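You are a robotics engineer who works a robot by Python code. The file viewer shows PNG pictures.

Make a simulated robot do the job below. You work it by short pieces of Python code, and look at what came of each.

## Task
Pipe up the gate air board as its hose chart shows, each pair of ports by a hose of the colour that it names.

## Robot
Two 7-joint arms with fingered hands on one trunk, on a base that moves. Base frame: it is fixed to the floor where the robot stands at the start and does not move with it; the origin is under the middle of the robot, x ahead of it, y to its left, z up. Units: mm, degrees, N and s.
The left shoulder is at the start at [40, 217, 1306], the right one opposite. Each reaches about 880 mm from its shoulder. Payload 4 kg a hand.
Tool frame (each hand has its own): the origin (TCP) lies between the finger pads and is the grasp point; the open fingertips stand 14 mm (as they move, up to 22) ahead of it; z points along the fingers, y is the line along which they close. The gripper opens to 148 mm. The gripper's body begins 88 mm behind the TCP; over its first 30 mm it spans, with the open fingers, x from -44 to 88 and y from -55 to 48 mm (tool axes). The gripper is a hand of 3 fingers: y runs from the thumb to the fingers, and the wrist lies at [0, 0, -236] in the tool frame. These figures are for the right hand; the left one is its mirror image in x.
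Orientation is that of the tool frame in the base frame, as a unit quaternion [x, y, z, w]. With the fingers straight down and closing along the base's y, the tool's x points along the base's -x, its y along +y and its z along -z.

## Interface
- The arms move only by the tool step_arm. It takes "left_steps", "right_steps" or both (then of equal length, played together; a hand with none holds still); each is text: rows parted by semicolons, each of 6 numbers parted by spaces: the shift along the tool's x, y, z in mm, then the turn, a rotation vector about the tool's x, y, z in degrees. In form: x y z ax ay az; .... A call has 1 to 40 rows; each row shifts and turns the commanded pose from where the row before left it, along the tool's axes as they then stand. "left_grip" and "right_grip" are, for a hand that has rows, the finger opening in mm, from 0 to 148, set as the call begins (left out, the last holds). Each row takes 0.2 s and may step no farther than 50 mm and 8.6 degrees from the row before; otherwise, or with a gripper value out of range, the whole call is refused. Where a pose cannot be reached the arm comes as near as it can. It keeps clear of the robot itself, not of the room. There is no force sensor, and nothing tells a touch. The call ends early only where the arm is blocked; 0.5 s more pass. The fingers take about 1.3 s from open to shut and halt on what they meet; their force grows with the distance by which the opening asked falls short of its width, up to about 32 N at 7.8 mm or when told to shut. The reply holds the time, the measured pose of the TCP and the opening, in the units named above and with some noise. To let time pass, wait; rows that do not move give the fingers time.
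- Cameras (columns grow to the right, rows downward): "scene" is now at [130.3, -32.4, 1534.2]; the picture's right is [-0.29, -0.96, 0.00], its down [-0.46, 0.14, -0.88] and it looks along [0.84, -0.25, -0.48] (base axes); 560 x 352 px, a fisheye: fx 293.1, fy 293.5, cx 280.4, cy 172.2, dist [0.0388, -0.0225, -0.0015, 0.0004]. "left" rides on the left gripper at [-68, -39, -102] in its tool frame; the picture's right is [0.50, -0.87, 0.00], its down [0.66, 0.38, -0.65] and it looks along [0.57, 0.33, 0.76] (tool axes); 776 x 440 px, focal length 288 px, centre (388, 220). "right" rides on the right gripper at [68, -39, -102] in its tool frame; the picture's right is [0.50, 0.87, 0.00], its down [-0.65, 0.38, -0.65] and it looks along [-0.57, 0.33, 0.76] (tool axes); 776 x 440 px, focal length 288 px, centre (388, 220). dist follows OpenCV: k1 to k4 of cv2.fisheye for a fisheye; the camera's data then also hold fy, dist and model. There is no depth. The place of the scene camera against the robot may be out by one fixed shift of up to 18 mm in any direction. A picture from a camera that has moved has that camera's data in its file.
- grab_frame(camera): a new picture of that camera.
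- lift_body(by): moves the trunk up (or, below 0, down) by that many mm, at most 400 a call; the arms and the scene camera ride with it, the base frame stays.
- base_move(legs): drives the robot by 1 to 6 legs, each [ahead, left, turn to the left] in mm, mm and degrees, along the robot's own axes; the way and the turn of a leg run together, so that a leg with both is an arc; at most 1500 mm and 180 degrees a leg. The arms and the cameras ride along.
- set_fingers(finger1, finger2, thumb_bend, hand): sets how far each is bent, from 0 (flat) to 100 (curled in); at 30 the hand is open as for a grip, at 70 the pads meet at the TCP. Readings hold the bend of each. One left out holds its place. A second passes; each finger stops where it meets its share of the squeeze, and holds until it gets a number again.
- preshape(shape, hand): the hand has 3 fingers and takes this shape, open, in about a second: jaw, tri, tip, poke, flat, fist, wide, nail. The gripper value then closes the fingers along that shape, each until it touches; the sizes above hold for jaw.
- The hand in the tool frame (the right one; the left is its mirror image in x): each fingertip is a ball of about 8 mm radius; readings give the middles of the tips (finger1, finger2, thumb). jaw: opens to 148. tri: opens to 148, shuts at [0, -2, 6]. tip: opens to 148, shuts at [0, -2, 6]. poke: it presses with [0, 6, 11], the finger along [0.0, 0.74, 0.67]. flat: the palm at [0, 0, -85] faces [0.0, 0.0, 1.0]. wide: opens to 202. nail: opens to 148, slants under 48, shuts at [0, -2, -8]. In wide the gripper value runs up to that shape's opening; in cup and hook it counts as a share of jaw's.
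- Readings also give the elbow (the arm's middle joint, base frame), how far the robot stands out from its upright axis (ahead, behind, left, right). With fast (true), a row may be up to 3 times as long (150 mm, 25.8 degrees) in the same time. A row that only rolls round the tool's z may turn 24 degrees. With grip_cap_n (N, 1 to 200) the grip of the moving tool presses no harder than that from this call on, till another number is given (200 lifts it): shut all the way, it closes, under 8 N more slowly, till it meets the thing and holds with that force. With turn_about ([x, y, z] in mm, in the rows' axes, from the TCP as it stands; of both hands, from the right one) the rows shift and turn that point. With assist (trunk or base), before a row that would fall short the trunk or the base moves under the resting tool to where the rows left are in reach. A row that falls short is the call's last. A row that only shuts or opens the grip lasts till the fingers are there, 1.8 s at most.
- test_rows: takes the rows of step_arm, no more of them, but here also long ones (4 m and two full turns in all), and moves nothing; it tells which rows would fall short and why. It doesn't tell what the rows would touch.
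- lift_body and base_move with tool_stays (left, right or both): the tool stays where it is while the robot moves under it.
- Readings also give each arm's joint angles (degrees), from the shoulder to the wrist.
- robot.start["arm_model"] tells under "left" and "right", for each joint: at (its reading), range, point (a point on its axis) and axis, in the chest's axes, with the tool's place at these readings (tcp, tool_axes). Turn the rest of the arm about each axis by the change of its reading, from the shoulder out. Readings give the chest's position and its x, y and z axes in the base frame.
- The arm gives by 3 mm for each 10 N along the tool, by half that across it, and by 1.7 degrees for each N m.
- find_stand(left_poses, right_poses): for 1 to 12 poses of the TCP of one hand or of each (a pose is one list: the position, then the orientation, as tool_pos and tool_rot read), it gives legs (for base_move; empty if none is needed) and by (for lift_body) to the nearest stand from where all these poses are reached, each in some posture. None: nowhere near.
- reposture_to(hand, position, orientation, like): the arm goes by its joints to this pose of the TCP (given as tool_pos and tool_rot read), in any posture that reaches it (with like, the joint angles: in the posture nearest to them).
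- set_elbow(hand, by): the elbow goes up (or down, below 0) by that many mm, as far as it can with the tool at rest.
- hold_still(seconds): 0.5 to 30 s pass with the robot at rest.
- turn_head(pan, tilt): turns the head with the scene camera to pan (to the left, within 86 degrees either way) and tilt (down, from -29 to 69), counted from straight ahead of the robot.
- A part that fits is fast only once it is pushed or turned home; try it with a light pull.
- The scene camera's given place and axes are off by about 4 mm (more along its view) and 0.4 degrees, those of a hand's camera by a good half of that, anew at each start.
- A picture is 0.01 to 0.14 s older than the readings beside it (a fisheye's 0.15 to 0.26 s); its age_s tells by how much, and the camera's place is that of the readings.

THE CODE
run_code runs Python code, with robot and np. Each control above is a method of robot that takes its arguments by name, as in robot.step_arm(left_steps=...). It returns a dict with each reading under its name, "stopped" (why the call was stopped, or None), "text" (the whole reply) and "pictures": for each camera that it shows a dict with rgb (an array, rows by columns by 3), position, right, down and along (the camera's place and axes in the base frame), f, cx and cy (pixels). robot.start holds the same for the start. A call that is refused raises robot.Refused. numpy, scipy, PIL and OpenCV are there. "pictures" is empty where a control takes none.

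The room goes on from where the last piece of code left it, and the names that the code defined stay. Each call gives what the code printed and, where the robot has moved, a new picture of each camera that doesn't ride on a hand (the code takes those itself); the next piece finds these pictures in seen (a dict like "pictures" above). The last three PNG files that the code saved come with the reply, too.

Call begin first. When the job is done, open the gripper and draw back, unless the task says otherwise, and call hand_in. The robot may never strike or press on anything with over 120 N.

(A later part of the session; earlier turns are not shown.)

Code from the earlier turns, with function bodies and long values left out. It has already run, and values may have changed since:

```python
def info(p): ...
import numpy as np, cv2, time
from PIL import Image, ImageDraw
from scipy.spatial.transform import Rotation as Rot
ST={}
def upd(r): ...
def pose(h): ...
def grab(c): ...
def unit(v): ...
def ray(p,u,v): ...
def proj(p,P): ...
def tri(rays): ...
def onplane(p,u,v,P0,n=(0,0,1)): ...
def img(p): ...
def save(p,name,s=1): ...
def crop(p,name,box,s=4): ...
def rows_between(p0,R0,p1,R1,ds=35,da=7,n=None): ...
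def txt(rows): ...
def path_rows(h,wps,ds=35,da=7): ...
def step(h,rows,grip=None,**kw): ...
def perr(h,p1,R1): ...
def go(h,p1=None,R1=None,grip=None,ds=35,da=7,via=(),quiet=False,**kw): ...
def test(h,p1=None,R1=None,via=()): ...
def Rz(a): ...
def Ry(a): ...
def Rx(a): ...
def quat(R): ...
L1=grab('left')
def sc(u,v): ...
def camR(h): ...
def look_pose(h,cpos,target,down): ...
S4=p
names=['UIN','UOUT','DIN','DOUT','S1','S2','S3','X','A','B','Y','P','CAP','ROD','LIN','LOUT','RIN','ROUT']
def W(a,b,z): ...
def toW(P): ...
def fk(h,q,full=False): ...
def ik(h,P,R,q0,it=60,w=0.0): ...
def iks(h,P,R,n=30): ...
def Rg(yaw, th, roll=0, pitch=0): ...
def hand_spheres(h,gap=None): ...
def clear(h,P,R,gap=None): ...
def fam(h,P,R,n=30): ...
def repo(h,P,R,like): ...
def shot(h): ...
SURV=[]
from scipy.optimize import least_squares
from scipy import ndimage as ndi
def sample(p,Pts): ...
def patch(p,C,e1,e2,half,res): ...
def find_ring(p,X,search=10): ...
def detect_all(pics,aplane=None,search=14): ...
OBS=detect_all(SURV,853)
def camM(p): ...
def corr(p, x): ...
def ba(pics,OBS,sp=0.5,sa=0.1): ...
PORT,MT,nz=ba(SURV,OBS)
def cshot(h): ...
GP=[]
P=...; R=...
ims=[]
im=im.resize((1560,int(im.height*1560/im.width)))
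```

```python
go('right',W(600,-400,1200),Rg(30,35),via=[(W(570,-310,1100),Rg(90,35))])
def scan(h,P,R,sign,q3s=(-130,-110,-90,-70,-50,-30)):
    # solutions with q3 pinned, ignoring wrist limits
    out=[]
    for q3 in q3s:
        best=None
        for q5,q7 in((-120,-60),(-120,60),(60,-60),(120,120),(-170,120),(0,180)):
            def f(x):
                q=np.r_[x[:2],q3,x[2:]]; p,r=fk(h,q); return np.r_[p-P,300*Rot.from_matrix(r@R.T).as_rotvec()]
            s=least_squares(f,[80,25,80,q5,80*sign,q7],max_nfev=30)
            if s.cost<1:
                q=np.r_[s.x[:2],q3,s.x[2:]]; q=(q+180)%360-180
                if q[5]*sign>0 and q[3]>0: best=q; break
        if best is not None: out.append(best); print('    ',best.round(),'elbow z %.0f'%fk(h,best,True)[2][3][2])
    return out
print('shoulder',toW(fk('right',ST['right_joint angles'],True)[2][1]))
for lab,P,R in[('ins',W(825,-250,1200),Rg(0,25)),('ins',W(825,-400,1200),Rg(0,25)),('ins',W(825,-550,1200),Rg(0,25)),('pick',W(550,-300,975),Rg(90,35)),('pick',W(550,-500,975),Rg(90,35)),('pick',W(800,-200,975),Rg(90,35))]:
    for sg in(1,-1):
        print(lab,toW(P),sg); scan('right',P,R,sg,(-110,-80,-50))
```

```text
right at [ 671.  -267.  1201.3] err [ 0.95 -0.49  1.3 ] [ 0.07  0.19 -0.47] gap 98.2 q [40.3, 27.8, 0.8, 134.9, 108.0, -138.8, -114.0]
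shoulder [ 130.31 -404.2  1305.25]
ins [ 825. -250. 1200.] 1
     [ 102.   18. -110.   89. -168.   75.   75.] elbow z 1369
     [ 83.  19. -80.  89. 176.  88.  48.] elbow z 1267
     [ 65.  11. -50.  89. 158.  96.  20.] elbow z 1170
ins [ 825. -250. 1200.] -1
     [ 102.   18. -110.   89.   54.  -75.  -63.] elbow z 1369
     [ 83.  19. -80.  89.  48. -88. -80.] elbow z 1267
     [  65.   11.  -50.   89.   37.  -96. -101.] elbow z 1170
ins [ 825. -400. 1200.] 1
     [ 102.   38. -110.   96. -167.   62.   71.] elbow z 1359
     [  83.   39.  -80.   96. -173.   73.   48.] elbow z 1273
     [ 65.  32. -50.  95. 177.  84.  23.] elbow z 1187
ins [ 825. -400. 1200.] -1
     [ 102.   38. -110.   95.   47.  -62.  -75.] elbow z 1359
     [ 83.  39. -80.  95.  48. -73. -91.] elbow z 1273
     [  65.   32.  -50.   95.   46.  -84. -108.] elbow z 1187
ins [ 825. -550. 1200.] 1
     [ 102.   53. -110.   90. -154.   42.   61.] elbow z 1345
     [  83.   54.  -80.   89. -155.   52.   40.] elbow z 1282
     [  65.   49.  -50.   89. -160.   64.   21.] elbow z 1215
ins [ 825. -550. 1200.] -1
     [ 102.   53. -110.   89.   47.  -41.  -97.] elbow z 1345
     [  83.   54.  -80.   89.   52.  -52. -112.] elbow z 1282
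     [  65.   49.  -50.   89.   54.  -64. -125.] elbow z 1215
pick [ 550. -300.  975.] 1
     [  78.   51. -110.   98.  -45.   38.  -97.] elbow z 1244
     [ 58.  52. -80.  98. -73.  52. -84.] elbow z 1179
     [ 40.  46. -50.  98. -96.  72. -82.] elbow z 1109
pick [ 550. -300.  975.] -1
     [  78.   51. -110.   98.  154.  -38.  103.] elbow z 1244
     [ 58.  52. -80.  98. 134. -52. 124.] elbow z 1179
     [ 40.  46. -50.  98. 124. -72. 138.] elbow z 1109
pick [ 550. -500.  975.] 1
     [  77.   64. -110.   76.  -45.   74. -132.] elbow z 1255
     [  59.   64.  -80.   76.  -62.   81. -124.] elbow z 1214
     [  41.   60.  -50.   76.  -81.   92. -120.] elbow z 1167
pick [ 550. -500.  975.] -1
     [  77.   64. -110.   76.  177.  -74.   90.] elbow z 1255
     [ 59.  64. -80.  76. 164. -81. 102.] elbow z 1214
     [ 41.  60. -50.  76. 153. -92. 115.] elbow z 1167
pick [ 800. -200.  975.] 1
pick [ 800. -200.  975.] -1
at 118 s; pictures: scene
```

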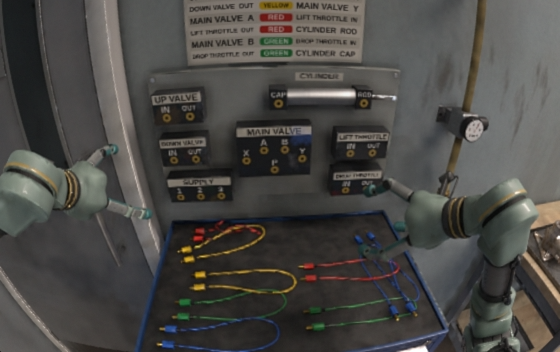

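```python
lib7=r'''
from scipy.spatial import ConvexHull
DIM=dict(L=26.,rc=9.2,Ls=15.,rs=4.,lt=2.5,rt=2.2,Lb=10.,rb=4.2)
def colmap(A,col):
    A=np.asarray(A,np.float32); r,g,b=A[...,0],A[...,1],A[...,2]; s=A.max(-1)+15
    if col=='green': return (g-np.maximum(r,b))/s/0.35
    if col=='red': return (r-np.maximum(g,b))/s/0.55
    if col=='blue': return (b-np.maximum(r,g))/s/0.38
    return (np.minimum(r,g)-b)/s/0.42*(r>0.8*g)
def pframe(P,ax,roll,ref=(0,0,1)):
    ax=unit(ax); s=unit(np.cross(ref,ax)); u=np.cross(ax,s)
    return np.array(P,float),np.stack([ax,s,u],1)@Rx(roll)
def ringpts(x,r,n,ph=0):
    a=np.arange(n)*2*np.pi/n+ph; return np.stack([0*a+x,r*np.cos(a),r*np.sin(a)],1)
def parts(D):
    return dict(body=np.vstack([ringpts(0,D['rc'],6),ringpts(-D['L'],D['rc'],6)]),
      stem=np.vstack([ringpts(0,D['rs'],20),ringpts(D['Ls']-D['lt'],D['rs'],20),ringpts(D['Ls'],D['rt'],20)]),
      sleeve=np.vstack([ringpts(-D['L'],D['rb'],12),ringpts(-D['L']-D['Lb']-15,D['rb'],12)]))
def inpoly(poly,pts): 
    c=poly.astype(np.float32); return np.array([cv2.pointPolygonTest(c,(float(u),float(v)),True) for u,v in pts])
def sil(p,P,R,D):
    V=parts(D); uv={k:proj(p,v@R.T+P) for k,v in V.items()}; H={k:ConvexHull(v).vertices for k,v in uv.items()}
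    out=[]
    for k in('body','stem'):
        h=H[k]; cen=uv[k][h].mean(0)
        for i,j in zip(h,np.roll(h,-1)):
            a,b=uv[k][i],uv[k][j]; l=np.linalg.norm(b-a)
            if l<0.6: continue
            n=np.array([(b-a)[1],-(b-a)[0]])/l
            if n@(a-cen)<0: n=-n
            m=max(1,int(l/1.5))
            for t in (np.arange(m)+0.5)/m:
                if k=='body' and min(t,1-t)*l<1.2: continue
                out.append((k,i,j,t,a+(b-a)*t,n))
    keep=[]; q=np.array([o[4] for o in out]); ds={k:inpoly(uv[k][H[k]],q) for k in uv}
    for i,o in enumerate(out):
        if any(ds[k][i]>-1.5 for k in uv if k!=o[0]): continue
        keep.append(o)
    return keep
def tealmask(A):
    A=np.asarray(A,np.float32); r,g,b=A[...,0],A[...,1],A[...,2]
    return (g>r*1.15+2)&(b>r*1.1+2)&(np.abs(g-b)<0.2*g)
def edges(p,S,col,win):
    I=np.asarray(p['rgb']).astype(np.float32); t=np.arange(-win-3,win+3.01,0.25); out=[]
    q=np.array([o[4]+t[:,None]*o[5] for o in S]).astype(np.float32)
    A=cv2.remap(I,q[...,0]-0.5,q[...,1]-0.5,cv2.INTER_CUBIC,borderValue=0)
    for o,a in zip(S,A):
        if not(3<o[4][0]<773 and 3<o[4][1]<437): continue
        c=np.clip(colmap(a,col if o[0]=='body' else 'yellow'),0,1)
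        g=np.linalg.norm(ndi.gaussian_filter1d(a,2,axis=0,order=1),axis=1)
        k=np.arange(12,len(t)-12); cin=(c[k-7]+c[k-11])/2; cout=(c[k+7]+c[k+11])/2
        sc=g[k]*np.clip(cin-cout-0.2,0,1); j=int(np.argmax(sc))
        if sc[j]<0.5: continue
        kk=k[j]
        if p.get('noteal',True) and tealmask(a[kk+9]): continue
        # half-way crossing between inside and outside colours
        ci,co=a[kk-8:kk-5].mean(0),a[kk+6:kk+9].mean(0); d=ci-co
        f=(a[kk-6:kk+7]-co)@d/(d@d+1e-6); z=np.where((f[:-1]>=0.5)&(f[1:]<0.5))[0]
        if len(z)==0: continue
        z=z[np.argmin(np.abs(z-6))]; tt=t[kk-6+z]+0.25*(f[z]-0.5)/(f[z]-f[z+1])
        out.append((o,o[4]+tt*o[5]))
    return out
def fit_plug(pics,P,R,col,D=None,free=(),wins=(6,4,3,2,2),prior=None,verbose=False):
    D=dict(DIM if D is None else D); P=np.array(P,float)
    for win in wins:
        E=[edges(p,sil(p,P,R,D),col,win) for p in pics]
        if sum(map(len,E))<12: return None
        arr=[(np.array([o[0]=='stem' for o,_ in e]),np.array([o[1] for o,_ in e]),np.array([o[2] for o,_ in e]),np.array([o[3] for o,_ in e]),np.array([o[5] for o,_ in e]),np.array([m for _,m in e])) if e else None for e in E]
        def un(x):
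            D2=dict(D)
            for k,v in zip(free,x[6:]): D2[k]=D[k]+v
            return P+x[:3],R@Rot.from_rotvec(np.radians(x[3:6])).as_matrix(),D2
        def res(x):
            P2,R2,D2=un(x); V=parts(D2); V=np.vstack([V['body'],V['stem']])@R2.T+P2; r=[]
            for p,a in zip(pics,arr):
                if a is None: continue
                st,i,j,t,n,m=a; uv=proj(p,V); i=i+12*st; j=j+12*st
                r.append((((uv[i]*(1-t[:,None])+uv[j]*t[:,None])-m)*n).sum(1)/0.35)
            r.append(x[:3]/5); r.append(x[3:6]/10); r.append(x[6:]/2)
            if prior is not None: r.append(prior(P2,R2))
            return np.concatenate(r)
        f=least_squares(res,np.zeros(6+len(free)),loss='cauchy',f_scale=max(1.,win/2.))
        P,R,D=un(f.x)
    n=sum(map(len,E)); r=f.fun[:n]*0.35
    cov=np.linalg.inv(f.jac.T@f.jac)
    return dict(P=P,R=R,D=D,n=n,nstem=int(sum(a[0].sum() for a in arr if a is not None)),med=float(np.median(np.abs(r))),inl=float((np.abs(r)<0.7).mean()),sd=np.sqrt(np.diag(cov)),E=E,tip=P+R[:,0]*D['Ls'])
def draw_plug(p,F,half=55,s=6,E=None,extra=(),gain=1.3,cen=None):
    P,R,D=F['P'],F['R'],F.get('D',DIM); c=proj(p,P-R[:,0]*8 if cen is None else cen).round().astype(int); box=(c[0]-half,c[1]-half,c[0]+half,c[1]+half)
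    im=img(p).crop(box).point(lambda v:min(255,int(v*gain))).resize((2*half*s,2*half*s),Image.BICUBIC); d=ImageDraw.Draw(im); o=np.array(box[:2])
    for k,v in parts(D).items():
        if k=='sleeve': continue
        uv=(proj(p,v@R.T+P)-o)*s; h=uv[ConvexHull(uv).vertices]; d.line([tuple(x) for x in np.vstack([h,h[:1]])],fill='white')
    if E:
        for _,m in E: u,v=(m-o)*s; d.ellipse([u-1.5,v-1.5,u+1.5,v+1.5],fill='magenta')
    for X in extra:
        u,v=(proj(p,X)-o)*s; d.line([u-6,v,u+6,v],fill='cyan'); d.line([u,v-6,u,v+6],fill='cyan')
    return im
def hcat(ims,name,maxw=1600):
    w=sum(i.width for i in ims); M=Image.new('RGB',(w,max(i.height for i in ims))); x=0
    for i in ims: M.paste(i,(x,0)); x+=i.width
    if w>maxw: M=M.resize((maxw,int(M.height*maxw/w)),Image.LANCZOS)
    if name: M.save(name)
    return M
def show(F): 
    a=toW(F['R'][:,0]); print('face',toW(F['P']),'yaw %.1f pitch %.1f'%(np.degrees(np.arctan2(a[1],a[0])),np.degrees(np.arcsin(a[2]))),'n',F['n'],F['nstem'],'med %.2f inl %.2f'%(F['med'],F['inl']),'sd',F['sd'][:6])
'''
open('lib7.py','w').write(lib7); exec(lib7)
for k,(a0,nm) in enumerate(((578,'a.png'),(535,'b.png'))):
    P,R=pframe(W(a0,-283,970),W(0,1,0),0)
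    F=fit_plug(GP,P,R,'green',free=('L','rc','Ls','rs'),wins=(8,6,4,3,2,2)); show(F); print(F['D'])
    hcat([draw_plug(p,F,45,6,e) for p,e in zip(GP,F['E'])],nm)
```

```text
face [ 580.61 -286.58  972.56] yaw 91.4 pitch -3.2 n 184 66 med 0.20 inl 0.75 sd [0.17 0.23 0.39 2.44 1.64 0.18]
{'L': np.float64(23.982865525675656), 'rc': np.float64(8.323946829497991), 'Ls': np.float64(14.314228446033383), 'rs': np.float64(3.5244782123475846), 'lt': 2.5, 'rt': 2.2, 'Lb': 10.0, 'rb': 4.2}
face [ 539.34 -286.73  973.04] yaw 93.6 pitch -6.8 n 179 61 med 0.27 inl 0.78 sd [0.3  0.23 0.43 3.06 1.81 0.21]
{'L': np.float64(24.68992492383688), 'rc': np.float64(7.751320200100709), 'Ls': np.float64(14.62623734850014), 'rs': np.float64(3.3596882697215635), 'lt': 2.5, 'rt': 2.2, 'Lb': 10.0, 'rb': 4.2}
at 118 s; pictures: a.png, b.png
```

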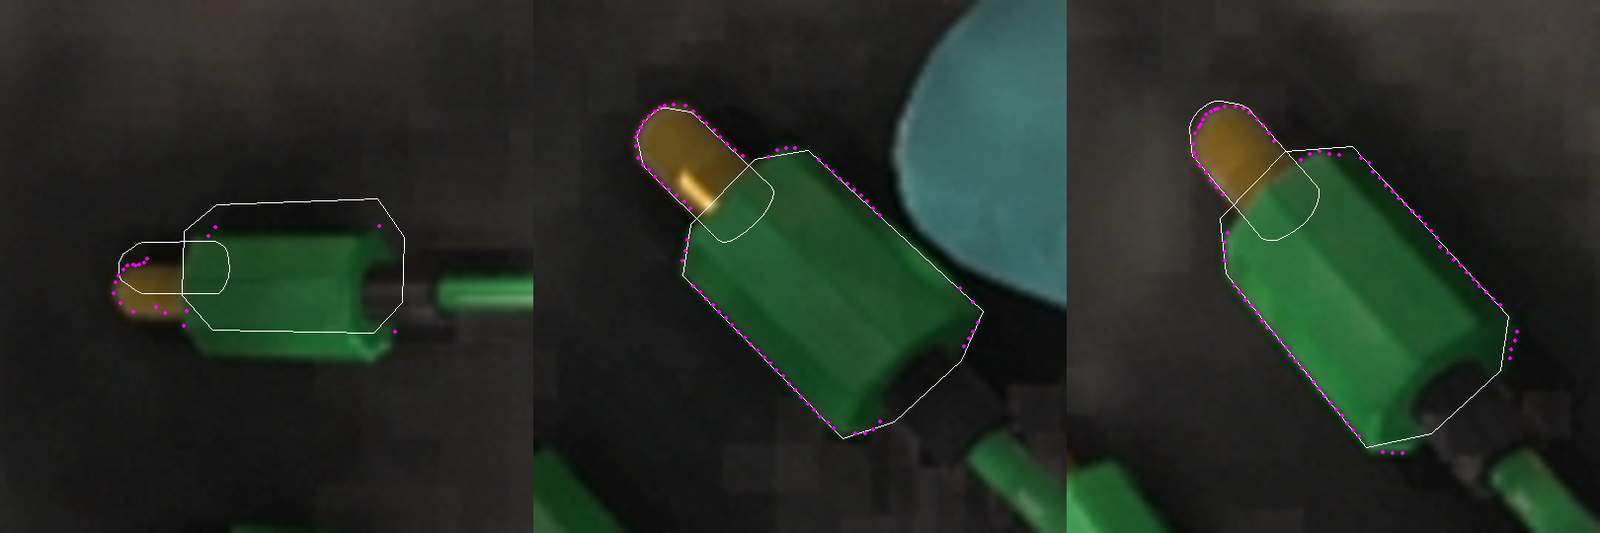

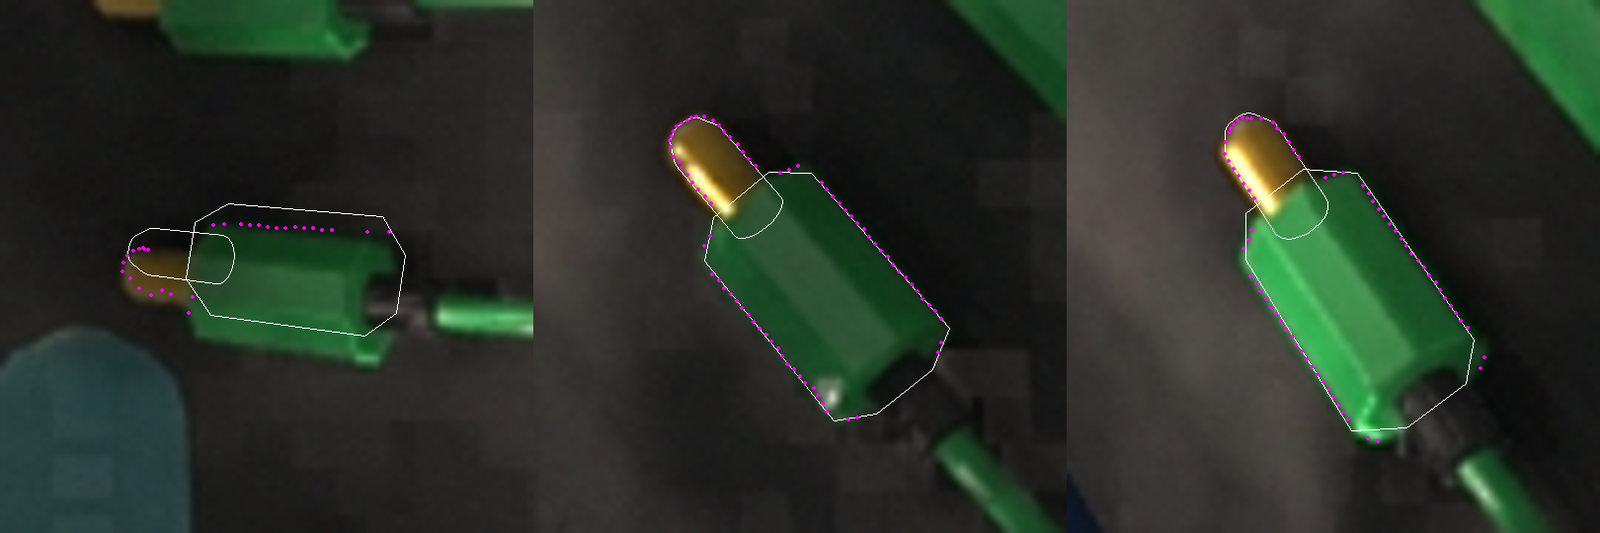

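```python
go('right',W(640,-450,1250),Rg(10,35),grip=148)
P,R=W(660,-480,1250),Rg(10,35)
q,e=ik('right',P,R,[100,60,-95,125,-140,85,50]); print(q,e)
repo('right',P,R,q)
def survey(h,lst):
    for i,(P,R) in enumerate(lst):
        t=test(h,P,R)['text']; c=clear(h,P,R,148)
        if not t.startswith('every') or min(c.values())<40: print('skip',i,c,t[:150]); continue
        go(h,P,R,grip=148); SURV.append(shot(h))
survey('right',[(W(730,-420,1240),Rg(10,25,30)),(W(730,-400,1230),Rg(15,20,70)),(W(730,-330,1200),Rg(20,10,100)),(W(730,-300,1240),Rg(40,10,60)),(W(740,-400,1170),Rg(30,20,20)),(W(740,-330,1260),Rg(10,25,0)),(W(740,-450,1200),Rg(0,20,-30)),(W(740,-450,1200),Rg(0,20,-70)),(W(740,-300,1200),Rg(10,20,-100)),(W(660,-480,1250),Rg(10,35))])
```

```text
right at [ 720.2 -307.  1250.6] err [0.63 0.1  0.6 ] [-0.09  0.27  0.31] gap 147.3 q [52.4, 36.3, -11.9, 130.4, 99.6, -139.8, -95.7]
[ 104.67   67.23  -92.16  123.75 -142.21   71.23   37.13] 0.009043909679683895
right repo None [ 660.69 -480.26 1249.9 ] [104.0, 67.3, -89.0, 124.5, -142.0, 74.0, 35.4] [ 295.21 -729.83 1335.5 ]
right at [ 800.3 -258.2 1239.6] err [-1.07  0.85 -0.4 ] [0.05 0.32 0.07] gap 147.3 q [83.8, 60.7, -76.9, 114.6, -147.3, 48.9, 68.5]
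right at [ 798.3 -240.5 1230.2] err [ 1.09 -1.02  0.2 ] [-0.29  0.11 -0.17] gap 147.3 q [61.7, 60.0, -59.4, 110.8, -144.0, 24.2, 101.3]
right at [ 782.7 -171.3 1201.2] err [ 0.04 -0.29  1.2 ] [ 0.3  -0.11  0.07] gap 147.3 q [32.8, 32.8, -25.7, 114.1, -161.1, 38.7, 107.9]
right at [ 776.  -142.9 1240.4] err [-0.42 -1.23  0.4 ] [-0.08 -0.09  0.14] gap 147.3 q [68.1, 50.3, -65.8, 104.4, -112.2, 17.2, 61.8]
right at [ 806.8 -236.6 1171.3] err [-0.19  0.8   1.3 ] [ 0.03 -0.01 -0.44] gap 147.3 q [73.2, 59.3, -77.5, 104.2, -125.6, 23.3, 37.4]
right at [ 791.3 -168.9 1260.9] err [-1.14  0.03  0.9 ] [-0.13 -0.02  0.05] gap 147.3 q [109.2, 40.8, -105.2, 116.0, -164.2, 72.5, 65.7]
skip 6 {'board': 75.8, 'table': 153.9} right hand would fall short: row 1 (row 1: joint 5 at its end (1 is at the shoulder); short by 124.0 mm and 29.0 degrees; another posture of the arm r
skip 7 {'board': 75.8, 'table': 143.9} right hand would fall short: row 1, 2 (row 1: joint 5 at its end (1 is at the shoulder); short by 53.0 mm and 28.0 degrees; another posture of the arm
skip 8 {'board': 89.2, 'table': 159.0} right hand would fall short: row 1, 2 (row 1: joint 5 at its end (1 is at the shoulder); short by 30.0 mm and 43.0 degrees; another posture of the arm
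right at [ 745.9 -333.7 1247.8] err [ 0.52 -1.41 -2.2 ] [-0.03 -0.02  0.14] gap 147.3 q [118.5, 66.6, -108.8, 124.4, -140.1, 64.7, 43.3]
at 142 s; pictures: scene
```

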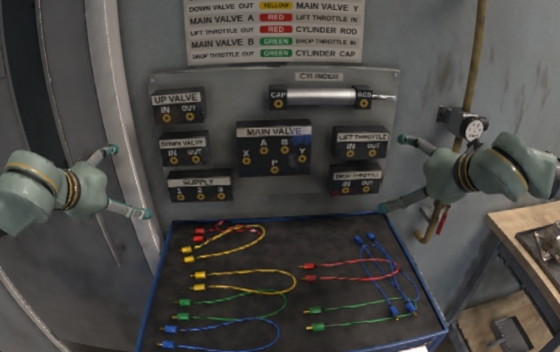

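```python
survey('left',[(W(730,0,1240),Rg(-10,25,-30)),(W(730,-20,1230),Rg(-15,20,-70)),(W(730,-80,1200),Rg(-20,10,-100)),(W(730,-120,1240),Rg(-40,10,-60)),(W(740,-20,1170),Rg(-30,20,-20)),(W(730,0,1240),Rg(0,20,30)),(W(730,-40,1240),Rg(-10,10,65)),(W(660,100,1250),Rg(0,35))])
OBS=detect_all(SURV,None,8); print(len(OBS),[sum(o[0]==i for o in OBS) for i in range(len(SURV))])
PORT,MT,nz=ba(SURV,OBS)
for n in names: print(n,toW(PORT[n]))
```

```text
left at [ 715.4  152.4 1239.7] err [ 1.35  0.62 -0.3 ] [-0.09 -0.19  0.02] gap 146.7 q [62.0, 47.4, -45.7, 115.9, 62.3, -70.8, -91.3]
left at [ 717.6  130.1 1232.7] err [-0.61 -2.11  2.7 ] [-0.21  0.15  0.18] gap 146.7 q [45.2, 43.8, -32.5, 113.1, 58.3, -45.6, -79.0]
left at [ 730.2   74.  1198.4] err [-0.48  0.48 -1.6 ] [ 0.08 -0.11 -0.29] gap 146.7 q [31.1, 22.6, -20.7, 113.8, 41.7, -45.9, -60.3]
left at [ 740.1   35.3 1239.1] err [ 1.1  0.9 -0.9] [-0.15 -0.04  0.39] gap 146.7 q [59.0, 40.7, -51.4, 105.1, 69.0, -30.5, -102.9]
left at [ 726.9  134.5 1172.2] err [-1.09  0.21  2.2 ] [ 0.2   0.07 -0.35] gap 146.7 q [62.3, 52.2, -60.7, 106.1, 65.3, -36.3, -129.1]
left at [ 715.9  151.6 1238.4] err [ 1.85 -0.18 -1.6 ] [-0.11  0.05  0.03] gap 146.7 q [75.2, 35.9, -69.4, 120.2, 51.4, -118.5, -96.3]
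left at [ 721.4  112.6 1239.5] err [-0.96 -0.05 -0.5 ] [ 0.19  0.01 -0.28] gap 146.7 q [81.5, 39.5, -88.5, 123.1, 26.7, -98.8, -126.0]
left at [ 623.9  235.  1249.5] err [-0.89 -0.04 -0.5 ] [-0.28  0.09  0.12] gap 146.7 q [82.1, 59.8, -61.8, 126.9, 81.5, -101.3, -87.0]
150 [7, 3, 7, 8, 7, 5, 6, 4, 7, 10, 6, 6, 6, 4, 7, 5, 1, 6, 4, 4, 4, 7, 4, 3, 6, 8, 5]
rms px 0.04017855250742039 plane [849.78  -5.53  -0.  ] [0.6  0.92]
mount [[-0.58 -2.21  3.12 -0.13 -0.02 -0.05]
 [-1.52 -0.99  0.24  0.   -0.3   0.25]] 
sd [0.45 0.54 0.53 0.07 0.06 0.06 0.49 0.58 0.54 0.07 0.07 0.06]
noise rms [0.41 0.33 0.33 0.06 0.04 0.05]
UIN [ 848.42   26.15 1324.95]
UOUT [ 848.73  -29.87 1324.92]
DIN [ 848.42   26.26 1214.85]
DOUT [ 848.73  -29.76 1214.82]
S1 [ 848.41   28.35 1104.7 ]
S2 [ 848.71  -26.64 1104.68]
S3 [ 849.02  -81.63 1104.65]
X [ 849.41 -153.73 1204.69]
A [ 849.65 -196.79 1230.56]
B [ 849.93 -246.9  1230.55]
Y [ 850.17 -289.94 1204.54]
P [ 849.79 -221.85 1176.5 ]
CAP [ 849.85 -232.03 1345.81]
ROD [ 850.95 -431.94 1345.68]
LIN [ 850.84 -411.94 1214.49]
LOUT [ 851.17 -471.89 1214.46]
RIN [ 850.84 -411.88 1104.31]
ROUT [ 851.17 -471.81 1104.31]
at 163 s; pictures: scene
```

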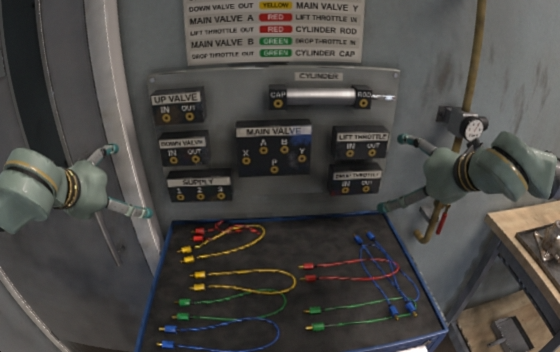

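```python
PSI=12.32
print({n:toW(PORT[n]).round(1) for n in names})
ABOARD=float(np.mean([toW(PORT[n])[0] for n in names]))
MTold=np.array([-1.32,1.39,-0.89,-0.04,-0.25,0.21])
GP2=[corr(p,MT[1]-MTold) for p in GP]
for pts in[[(787,413),(909,272),(840,282)],[(897,415),(1022,386),(940,403)],[(799,510),(834,371),(767,383)],[(904,524),(925,480),(846,499)]]:
    X,e=tri([ray(p,u/2,v/2) for p,(u,v) in zip(GP2,pts)]); print(toW(X),np.round(e,1))
```

```text
{'UIN': array([ 848.6,   21.4, 1324.9]), 'UOUT': array([ 848.5,  -34.6, 1324.9]), 'DIN': array([ 848.6,   21.5, 1214.8]), 'DOUT': array([ 848.5,  -34.5, 1214.8]), 'S1': array([ 848.6,   23.6, 1104.7]), 'S2': array([ 848.5,  -31.4, 1104.7]), 'S3': array([ 848.5,  -86.4, 1104.6]), 'X': array([ 848.5, -158.5, 1204.7]), 'A': array([ 848.5, -201.5, 1230.6]), 'B': array([ 848.5, -251.6, 1230.5]), 'Y': array([ 848.5, -294.7, 1204.5]), 'P': array([ 848.5, -226.6, 1176.5]), 'CAP': array([ 848.5, -236.8, 1345.8]), 'ROD': array([ 848.5, -436.7, 1345.7]), 'LIN': array([ 848.5, -416.7, 1214.5]), 'LOUT': array([ 848.5, -476.6, 1214.5]), 'RIN': array([ 848.5, -416.6, 1104.3]), 'ROUT': array([ 848.5, -476.6, 1104.3])}
[ 577.52 -267.9   963.91] [0.8 0.7 0.1]
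[ 578.21 -320.    968.83] [0.8 0.6 0.3]
[ 534.68 -268.9   966.13] [0.9 1.1 0.7]
[ 536.04 -319.87  969.8 ] [1.  1.  0.1]
at 163 s; pictures: none, as the robot has not moved
```

```python
print(toW(onplane(L1,668/2,455/2,0)))
for z in (850,900): print(z,toW(onplane(L1,868/2,640/2,z)),toW(onplane(L1,590/2,765/2,z)))
upd(robot.turn_head(pan=75,tilt=25))
p=grab('scene'); save(p,'a.png',2.5)
upd(robot.turn_head(pan=-10,tilt=32))
```

```text
[ -33.72 1002.67    0.  ]
850 [ -1.5 374.3 850. ] [ -12.12 1007.67  850.  ]
900 [ 72.92 326.78 900.  ] [ 63.62 881.63 900.  ]
at 167 s; pictures: scene, a.png
```

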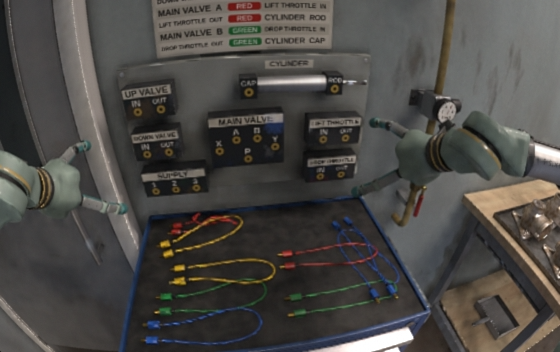

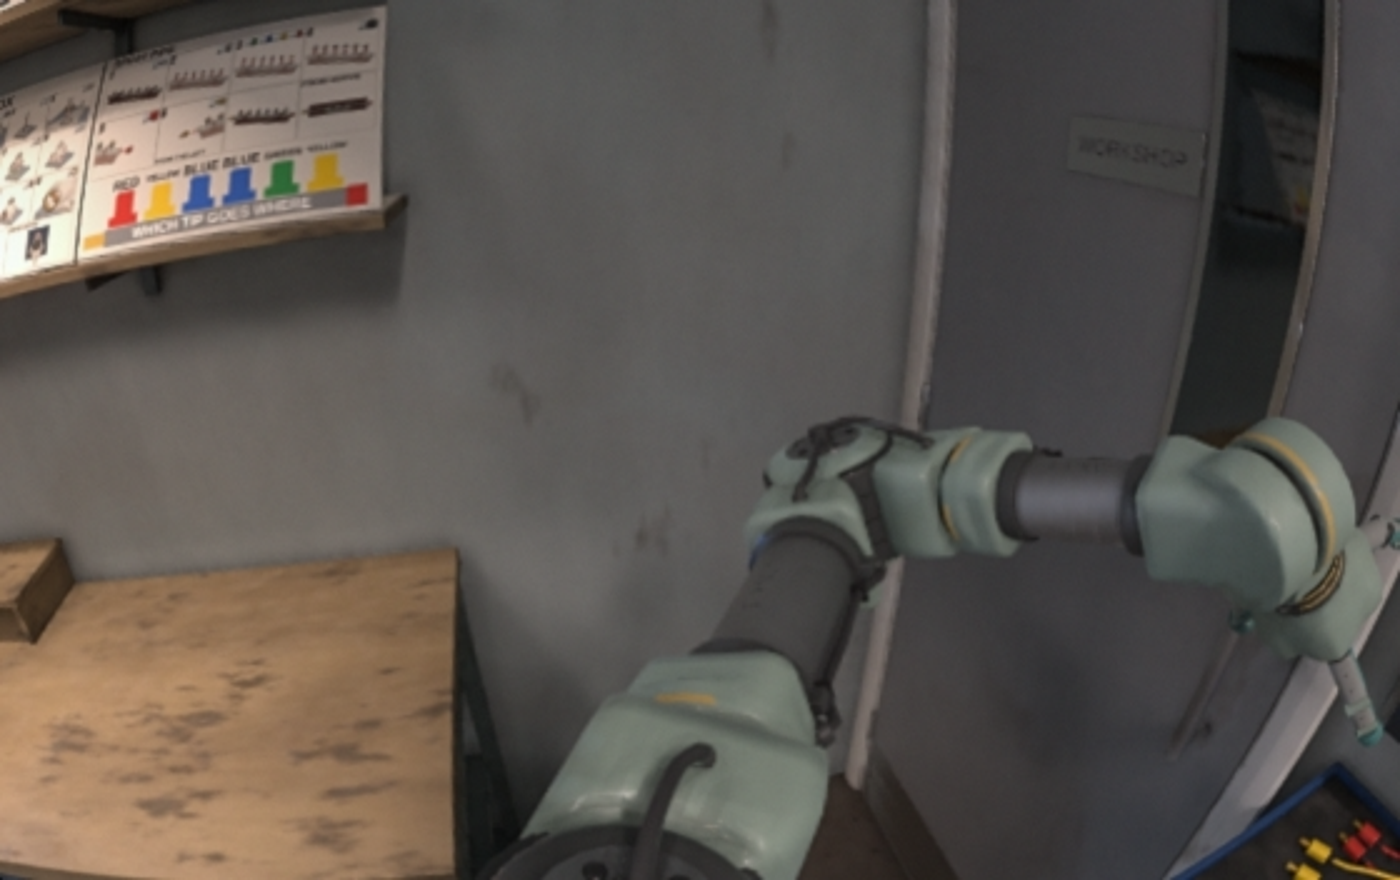

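```python
def base(): 
    x,y,hd=ST['robot x, y, heading']; w=toW([x,y,0]); return np.array([w[0],w[1],hd-PSI])
def base_to(a,b,hd=0,**kw):
    a0,b0,h0=base(); d=Rz(-h0)@np.array([a-a0,b-b0,0]); legs=[]
    if np.hypot(d[0],d[1])>3: legs.append([float(d[0]),float(d[1]),0])
    if abs(hd-h0)>1: legs.append([0,0,float(hd-h0)])
    if legs:
        r=upd(robot.base_move(legs=legs,**kw)); print('base',base(),r['stopped'])
print(base())
go('left',W(560,100,1250),Rg(0,35))
go('right',W(600,-400,1200),Rg(45,35),grip=60)
base_to(92,0)
P,R=W(522,-10,1040),Rg(90,35)
print(test('right',P,R,via=[(W(540,-60,1120),Rg(90,35))])['text'])
go('right',P,R,via=[(W(540,-60,1120),Rg(90,35))])
print(toW(ST['right_elbow']))
p=cshot('right'); save(p,'right.png',2); B0=p
```

```text
[  89.16 -193.07   -0.32]
left at [ 537.1  218.6 1249.7] err [11.33  1.41 -0.3 ] [-0.24 -0.02  0.28] gap 146.7 q [85.7, 67.9, -62.5, 144.5, 89.8, -108.8, -73.2]
right at [ 669.7 -264.  1199.1] err [-1.83 -1.23 -0.9 ] [ 0.12 -0.5  -0.16] gap 56.4 q [114.2, 70.5, -113.4, 126.1, -107.8, 35.5, 8.3]
base [87.43  7.11 -0.22] None
every row is in reach
right fingertips at the last pose, as now bent (base frame): [[546.0, 102.0, 1021.0], [482.0, 88.0, 1021.0], [507.0, 126.0, 1068.0]]
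right at [ 513.8  101.3 1038.4] err [ 1.69 -0.31 -1.6 ] [ 0.23  0.13 -0.1 ] gap 61.0 q [82.5, 44.0, -106.7, 113.3, -72.0, 26.7, -53.7]
[ 412.67 -446.33 1269.9 ]
at 175 s; pictures: scene, right.png
```

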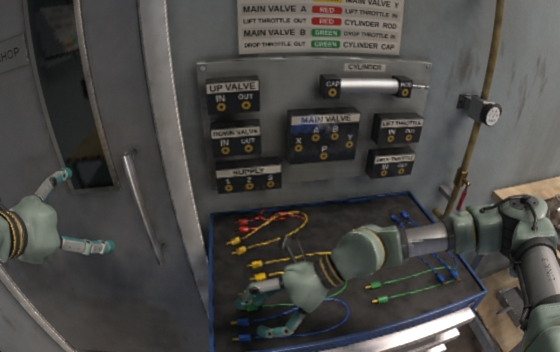

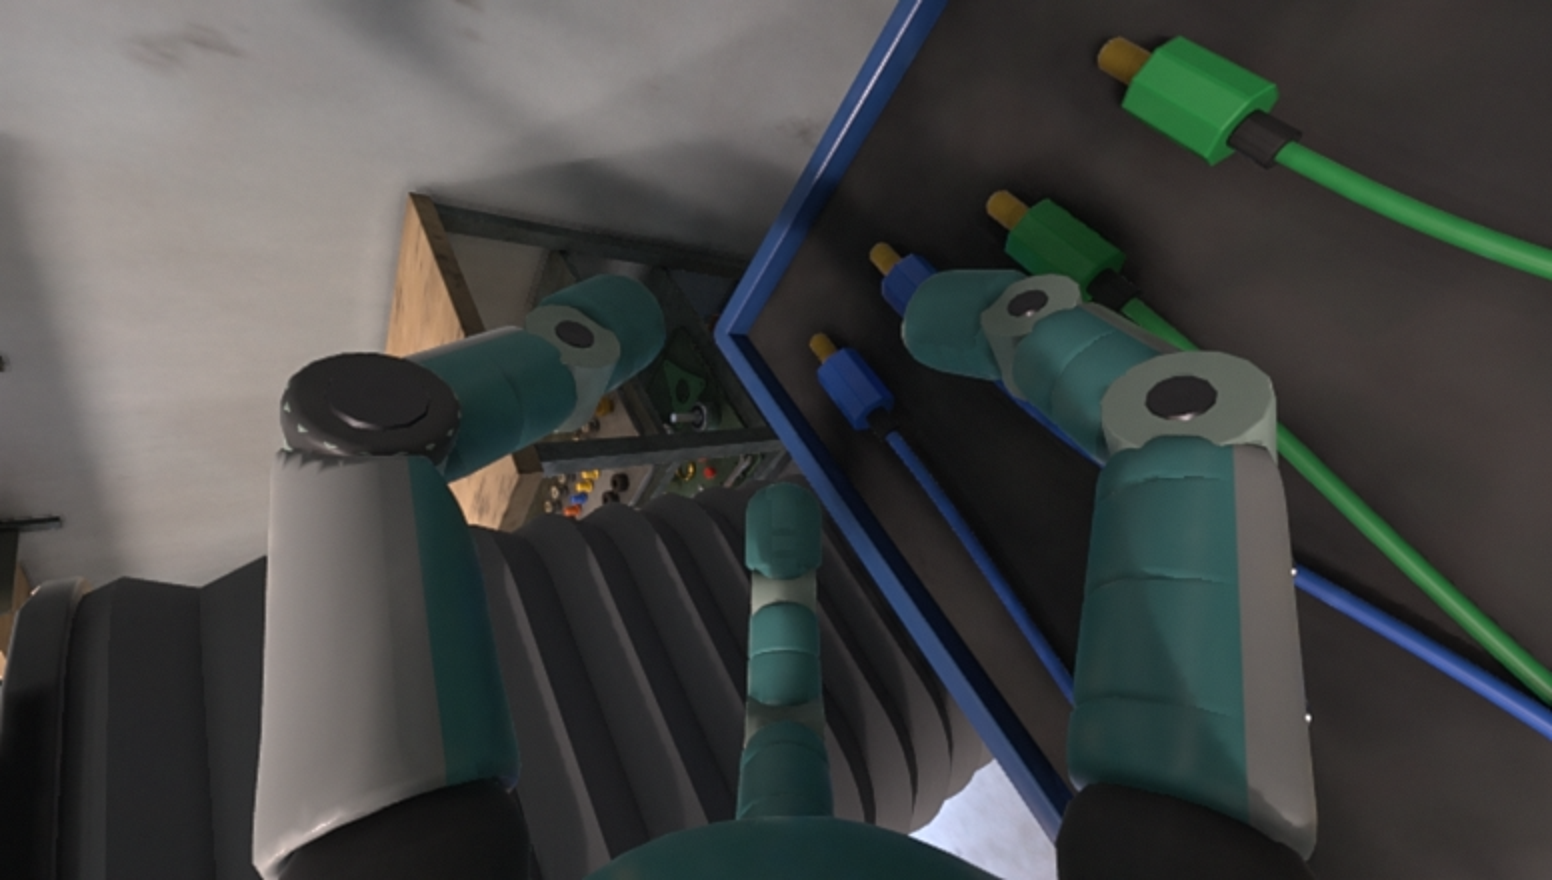

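```python
BP=[B0]
go('right',W(560,-10,1040),Rg(90,45),grip=100); BP.append(cshot('right'))
go('right',W(590,-10,1050),Rg(45,55)); BP.append(cshot('right'))
go('right',W(560,-100,1120),Rg(80,35))
P,R=W(580,70,1050),Rg(-45,45)
t=test('left',P,R,via=[(W(620,150,1150),Rg(-30,35))])['text']; print(t)
if t.startswith('every'):
    go('left',P,R,via=[(W(620,150,1150),Rg(-30,35))],grip=120); BP.append(cshot('left'))
M=np.zeros((880,1552,3),np.uint8)
for i,p in enumerate(BP): M[440*(i//2):440*(i//2+1),776*(i%2):776*(i%2+1)]=p['rgb']
Image.fromarray(M).save('a.png')
```

```text
right at [ 548.6  108.9 1041. ] err [-0.64 -0.82  1.  ] [-0.08  0.1   0.02] gap 98.1 q [90.8, 37.2, -111.6, 106.8, -75.9, 34.2, -48.2]
right at [ 578.3  116.7 1051.4] err [-0.25  0.58  1.4 ] [ 0.11 -0.2  -0.01] gap 98.1 q [97.5, 29.4, -112.3, 120.8, -142.6, 58.0, 47.3]
right at [ 568.8   19.8 1120.1] err [ 0.36 -1.99  0.1 ] [-0.07 -0.19  0.04] gap 98.1 q [92.2, 57.6, -103.5, 115.3, -67.3, 36.2, -54.5]
every row is in reach
left fingertips at the last pose, as now bent (base frame): [[570.0, 266.0, 1017.0], [494.0, 146.0, 1017.0], [605.0, 159.0, 1104.0]]
left at [ 553.4  193.3 1050.6] err [1.69 1.16 0.6 ] [-0.1   0.17  0.  ] gap 119.1 q [62.1, 44.4, -72.5, 129.3, 66.8, -75.0, -119.4]
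at 186 s; pictures: scene, a.png
```

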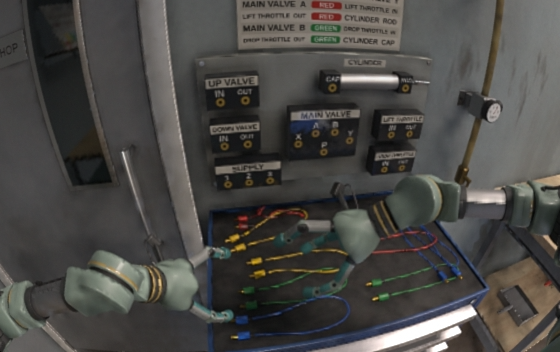

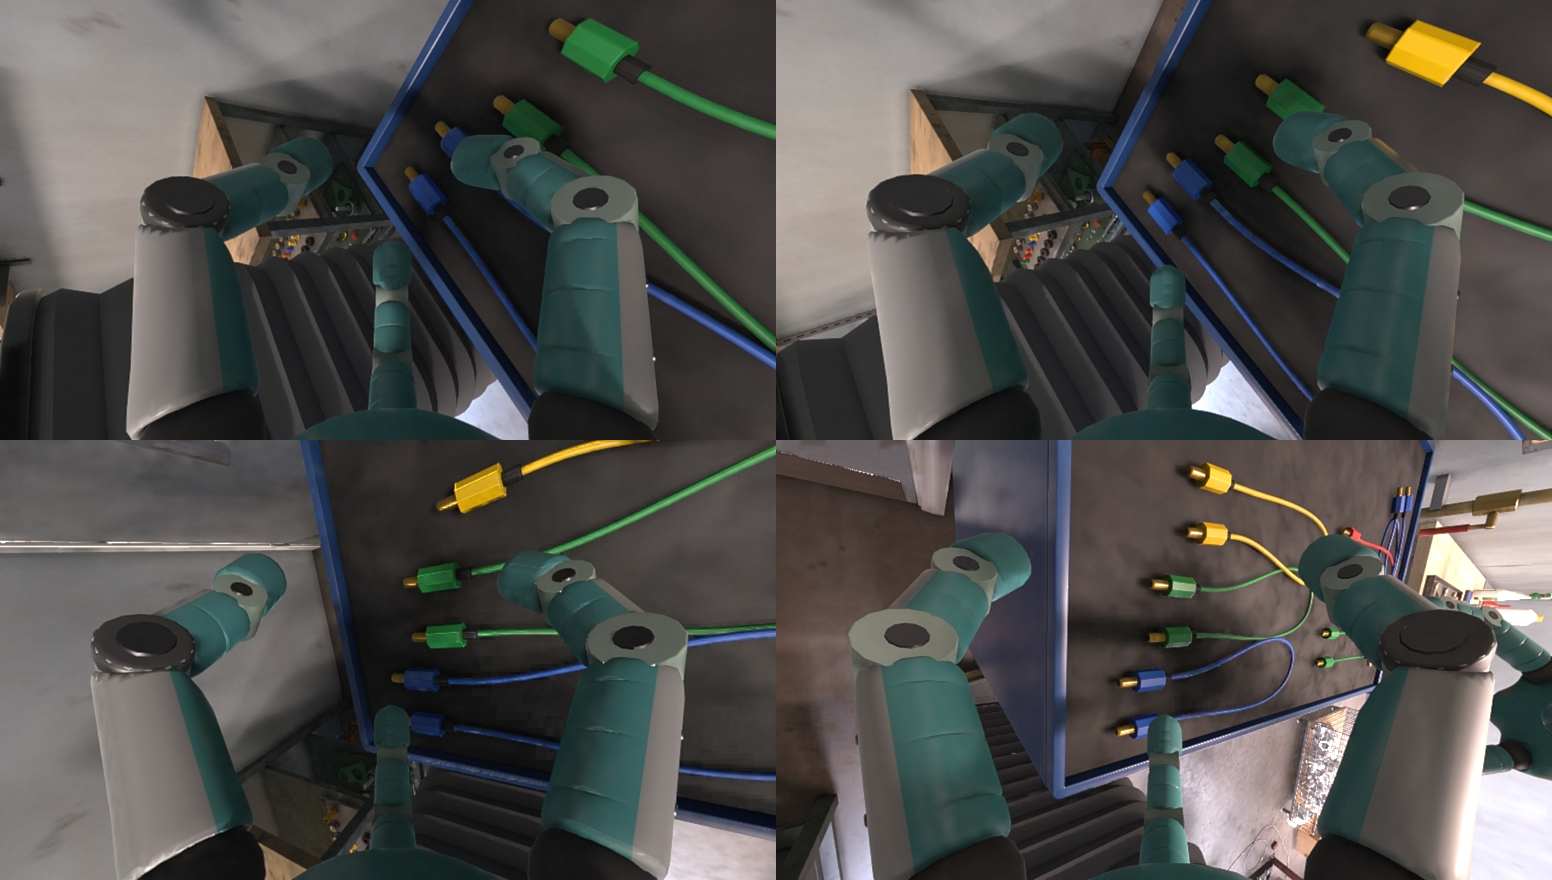

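```python
lib8=r'''
def fit_multi(pics,P,R,col,D=None,free=(),wins=(6,4,3,2,2),sp=0.6,prior=None):
    D=dict(DIM if D is None else D); P=np.array(P,float); off=np.zeros((len(pics),3)); nf=len(free)
    def cams(o):
        out=[]
        for p,d in zip(pics,o): q=dict(p); q['position']=np.array(p['position'])+d; out.append(q)
        return out
    for win in wins:
        cs=cams(off); E=[edges(p,sil(p,P,R,D),col,win) for p in cs]
        if sum(map(len,E))<12: return None
        arr=[(np.array([o[0]=='stem' for o,_ in e]),np.array([o[1] for o,_ in e]),np.array([o[2] for o,_ in e]),np.array([o[3] for o,_ in e]),np.array([o[5] for o,_ in e]),np.array([m for _,m in e])) if e else None for e in E]
        def un(x):
            D2=dict(D)
            for k,v in zip(free,x[6:]): D2[k]=float(D[k]+v)
            return P+x[:3],R@Rot.from_rotvec(np.radians(x[3:6])).as_matrix(),D2,off+x[6+nf:].reshape(-1,3)
        def res(x):
            P2,R2,D2,o2=un(x); V=parts(D2); V=np.vstack([V['body'],V['stem']])@R2.T+P2; r=[]
            for p,a in zip(cams(o2),arr):
                if a is None: continue
                st,i,j,t,n,m=a; uv=proj(p,V); i=i+12*st; j=j+12*st
                r.append((((uv[i]*(1-t[:,None])+uv[j]*t[:,None])-m)*n).sum(1)/0.35)
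            r=np.concatenate(r); c=max(1.,win/2.); r=np.sign(r)*c*np.sqrt(np.log1p((r/c)**2))
            r=[r,x[:3]/5,x[3:6]/10,x[6:6+nf]/2,o2.ravel()/sp*3]
            if prior is not None: r.append(prior(P2,R2))
            return np.concatenate(r)
        f=least_squares(res,np.zeros(6+nf+off.size)); P,R,D,off=un(f.x)
    n=sum(map(len,E)); r=f.fun[:n]*0.35; cov=np.linalg.inv(f.jac.T@f.jac)
    return dict(P=P,R=R,D=D,n=n,nstem=int(sum(a[0].sum() for a in arr if a is not None)),med=float(np.median(np.abs(r))),inl=float((np.abs(r)<0.5).mean()),sd=np.sqrt(np.diag(cov)),E=E,tip=P+R[:,0]*D['Ls'],cams=cams(off),off=off)
'''
open('lib8.py','w').write(lib8); exec(lib8)
for nm,col,pics,tips in[('a.png','green',[BP[0],BP[1],BP[2],BP[3]],[(552,27),(1257-776,79),(404,583-440),(1152-776,584-440)]),('b.png','green',BP,[(495,99),(1218-776,138),(413,636-440),(1149-776,637-440)]),('c.png','blue',BP[1:],[(1168-776,154),(391,679-440),(1120-776,682-440)])]:
    X,e=tri([ray(p,*uv) for p,uv in zip(pics,tips)]); print(toW(X),np.round(e,1))
    P,R=pframe(X+W(0,-15,0),W(0,1,0),0)
    F=fit_multi(pics,P,R,col,free=('L','rc','Ls','rs'),wins=(8,6,4,3,2,2)); show(F); print(F['D'],F['off'])
    hcat([draw_plug(p,F,50,5,e) for p,e in zip(F['cams'],F['E'])],nm)
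```

```text
[612.28  22.97 967.91] [2.2 0.1 2.  0.7]
face [612.88   8.63 966.98] yaw 91.0 pitch -2.9 n 339 110 med 0.18 inl 0.83 sd [0.11 0.17 0.28 0.98 0.46 0.09]
{'L': 25.18103334913057, 'rc': 8.088714981617596, 'Ls': 14.225025655810265, 'rs': 3.6788610156981574, 'lt': 2.5, 'rt': 2.2, 'Lb': 10.0, 'rb': 4.2} [[ 0.47  0.56  0.34]
 [-0.14 -0.14 -0.03]
 [ 0.09 -0.41 -0.17]
 [-0.43 -0.01 -0.14]]
[573.02  21.84 967.89] [1.6 0.9 1.8 0.4]
face [572.77   7.23 967.08] yaw 91.9 pitch 0.7 n 285 96 med 0.17 inl 0.84 sd [0.13 0.17 0.33 1.55 0.67 0.2 ]
{'L': 24.67109078230308, 'rc': 8.657896938403741, 'Ls': 14.024204305832816, 'rs': 3.677179775788955, 'lt': 2.5, 'rt': 2.2, 'Lb': 10.0, 'rb': 4.2} [[ 0.47  0.55  0.13]
 [-0.4  -0.34  0.01]
 [-0.1  -0.35 -0.04]
 [ 0.03  0.14 -0.1 ]]
[540.06  45.89 969.97] [1.4 1.6 0.5]
face [539.26  31.85 967.74] yaw 89.6 pitch 0.7 n 192 64 med 0.15 inl 0.90 sd [0.17 0.2  0.27 2.92 0.66 0.15]
{'L': 25.02941592299221, 'rc': 8.665731133557262, 'Ls': 14.054176391525681, 'rs': 3.670156029101689, 'lt': 2.5, 'rt': 2.2, 'Lb': 10.0, 'rb': 4.2} [[-0.28  0.64  0.39]
 [ 0.01 -0.69 -0.31]
 [ 0.28  0.04 -0.08]]
at 186 s; pictures: a.png, b.png, c.png
```

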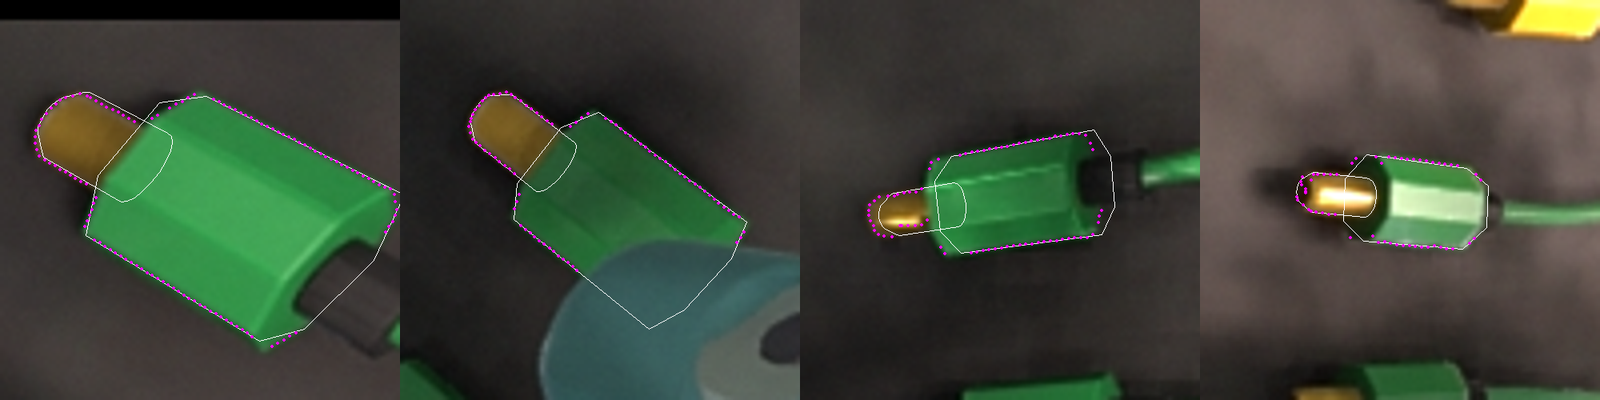

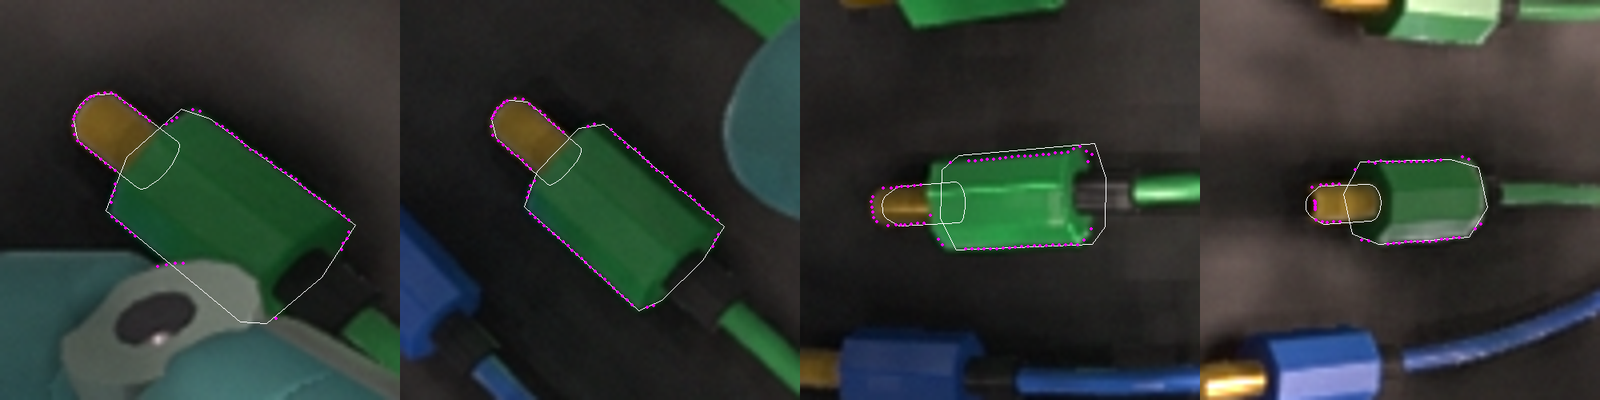

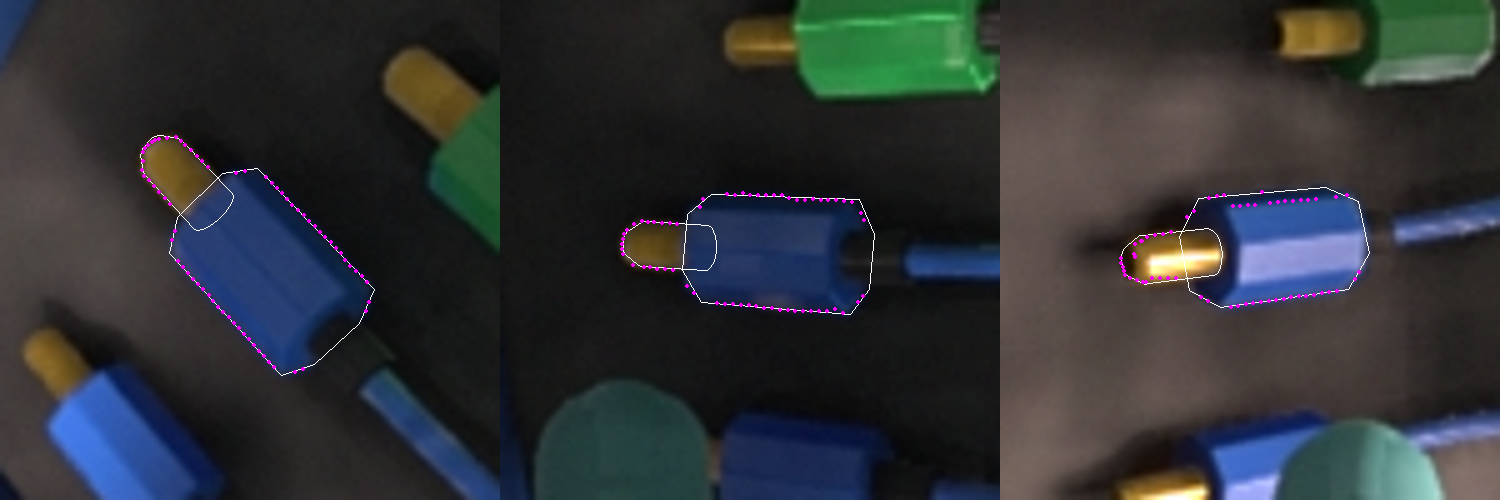

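```python
ims=[img(BP[0]).crop((540,0,670,110)).resize((780,660),Image.BICUBIC),img(BP[1]).crop((585,0,735,110)).resize((900,660),Image.BICUBIC)]
hcat(ims,'a.png')
ims=[img(BP[3]).crop((360,10,470,120)).resize((770,770),Image.BICUBIC),img(BP[3]).crop((340,130,450,240)).resize((770,770),Image.BICUBIC)]
_=hcat(ims,'b.png')
```

```text
at 186 s; pictures: a.png, b.png
```

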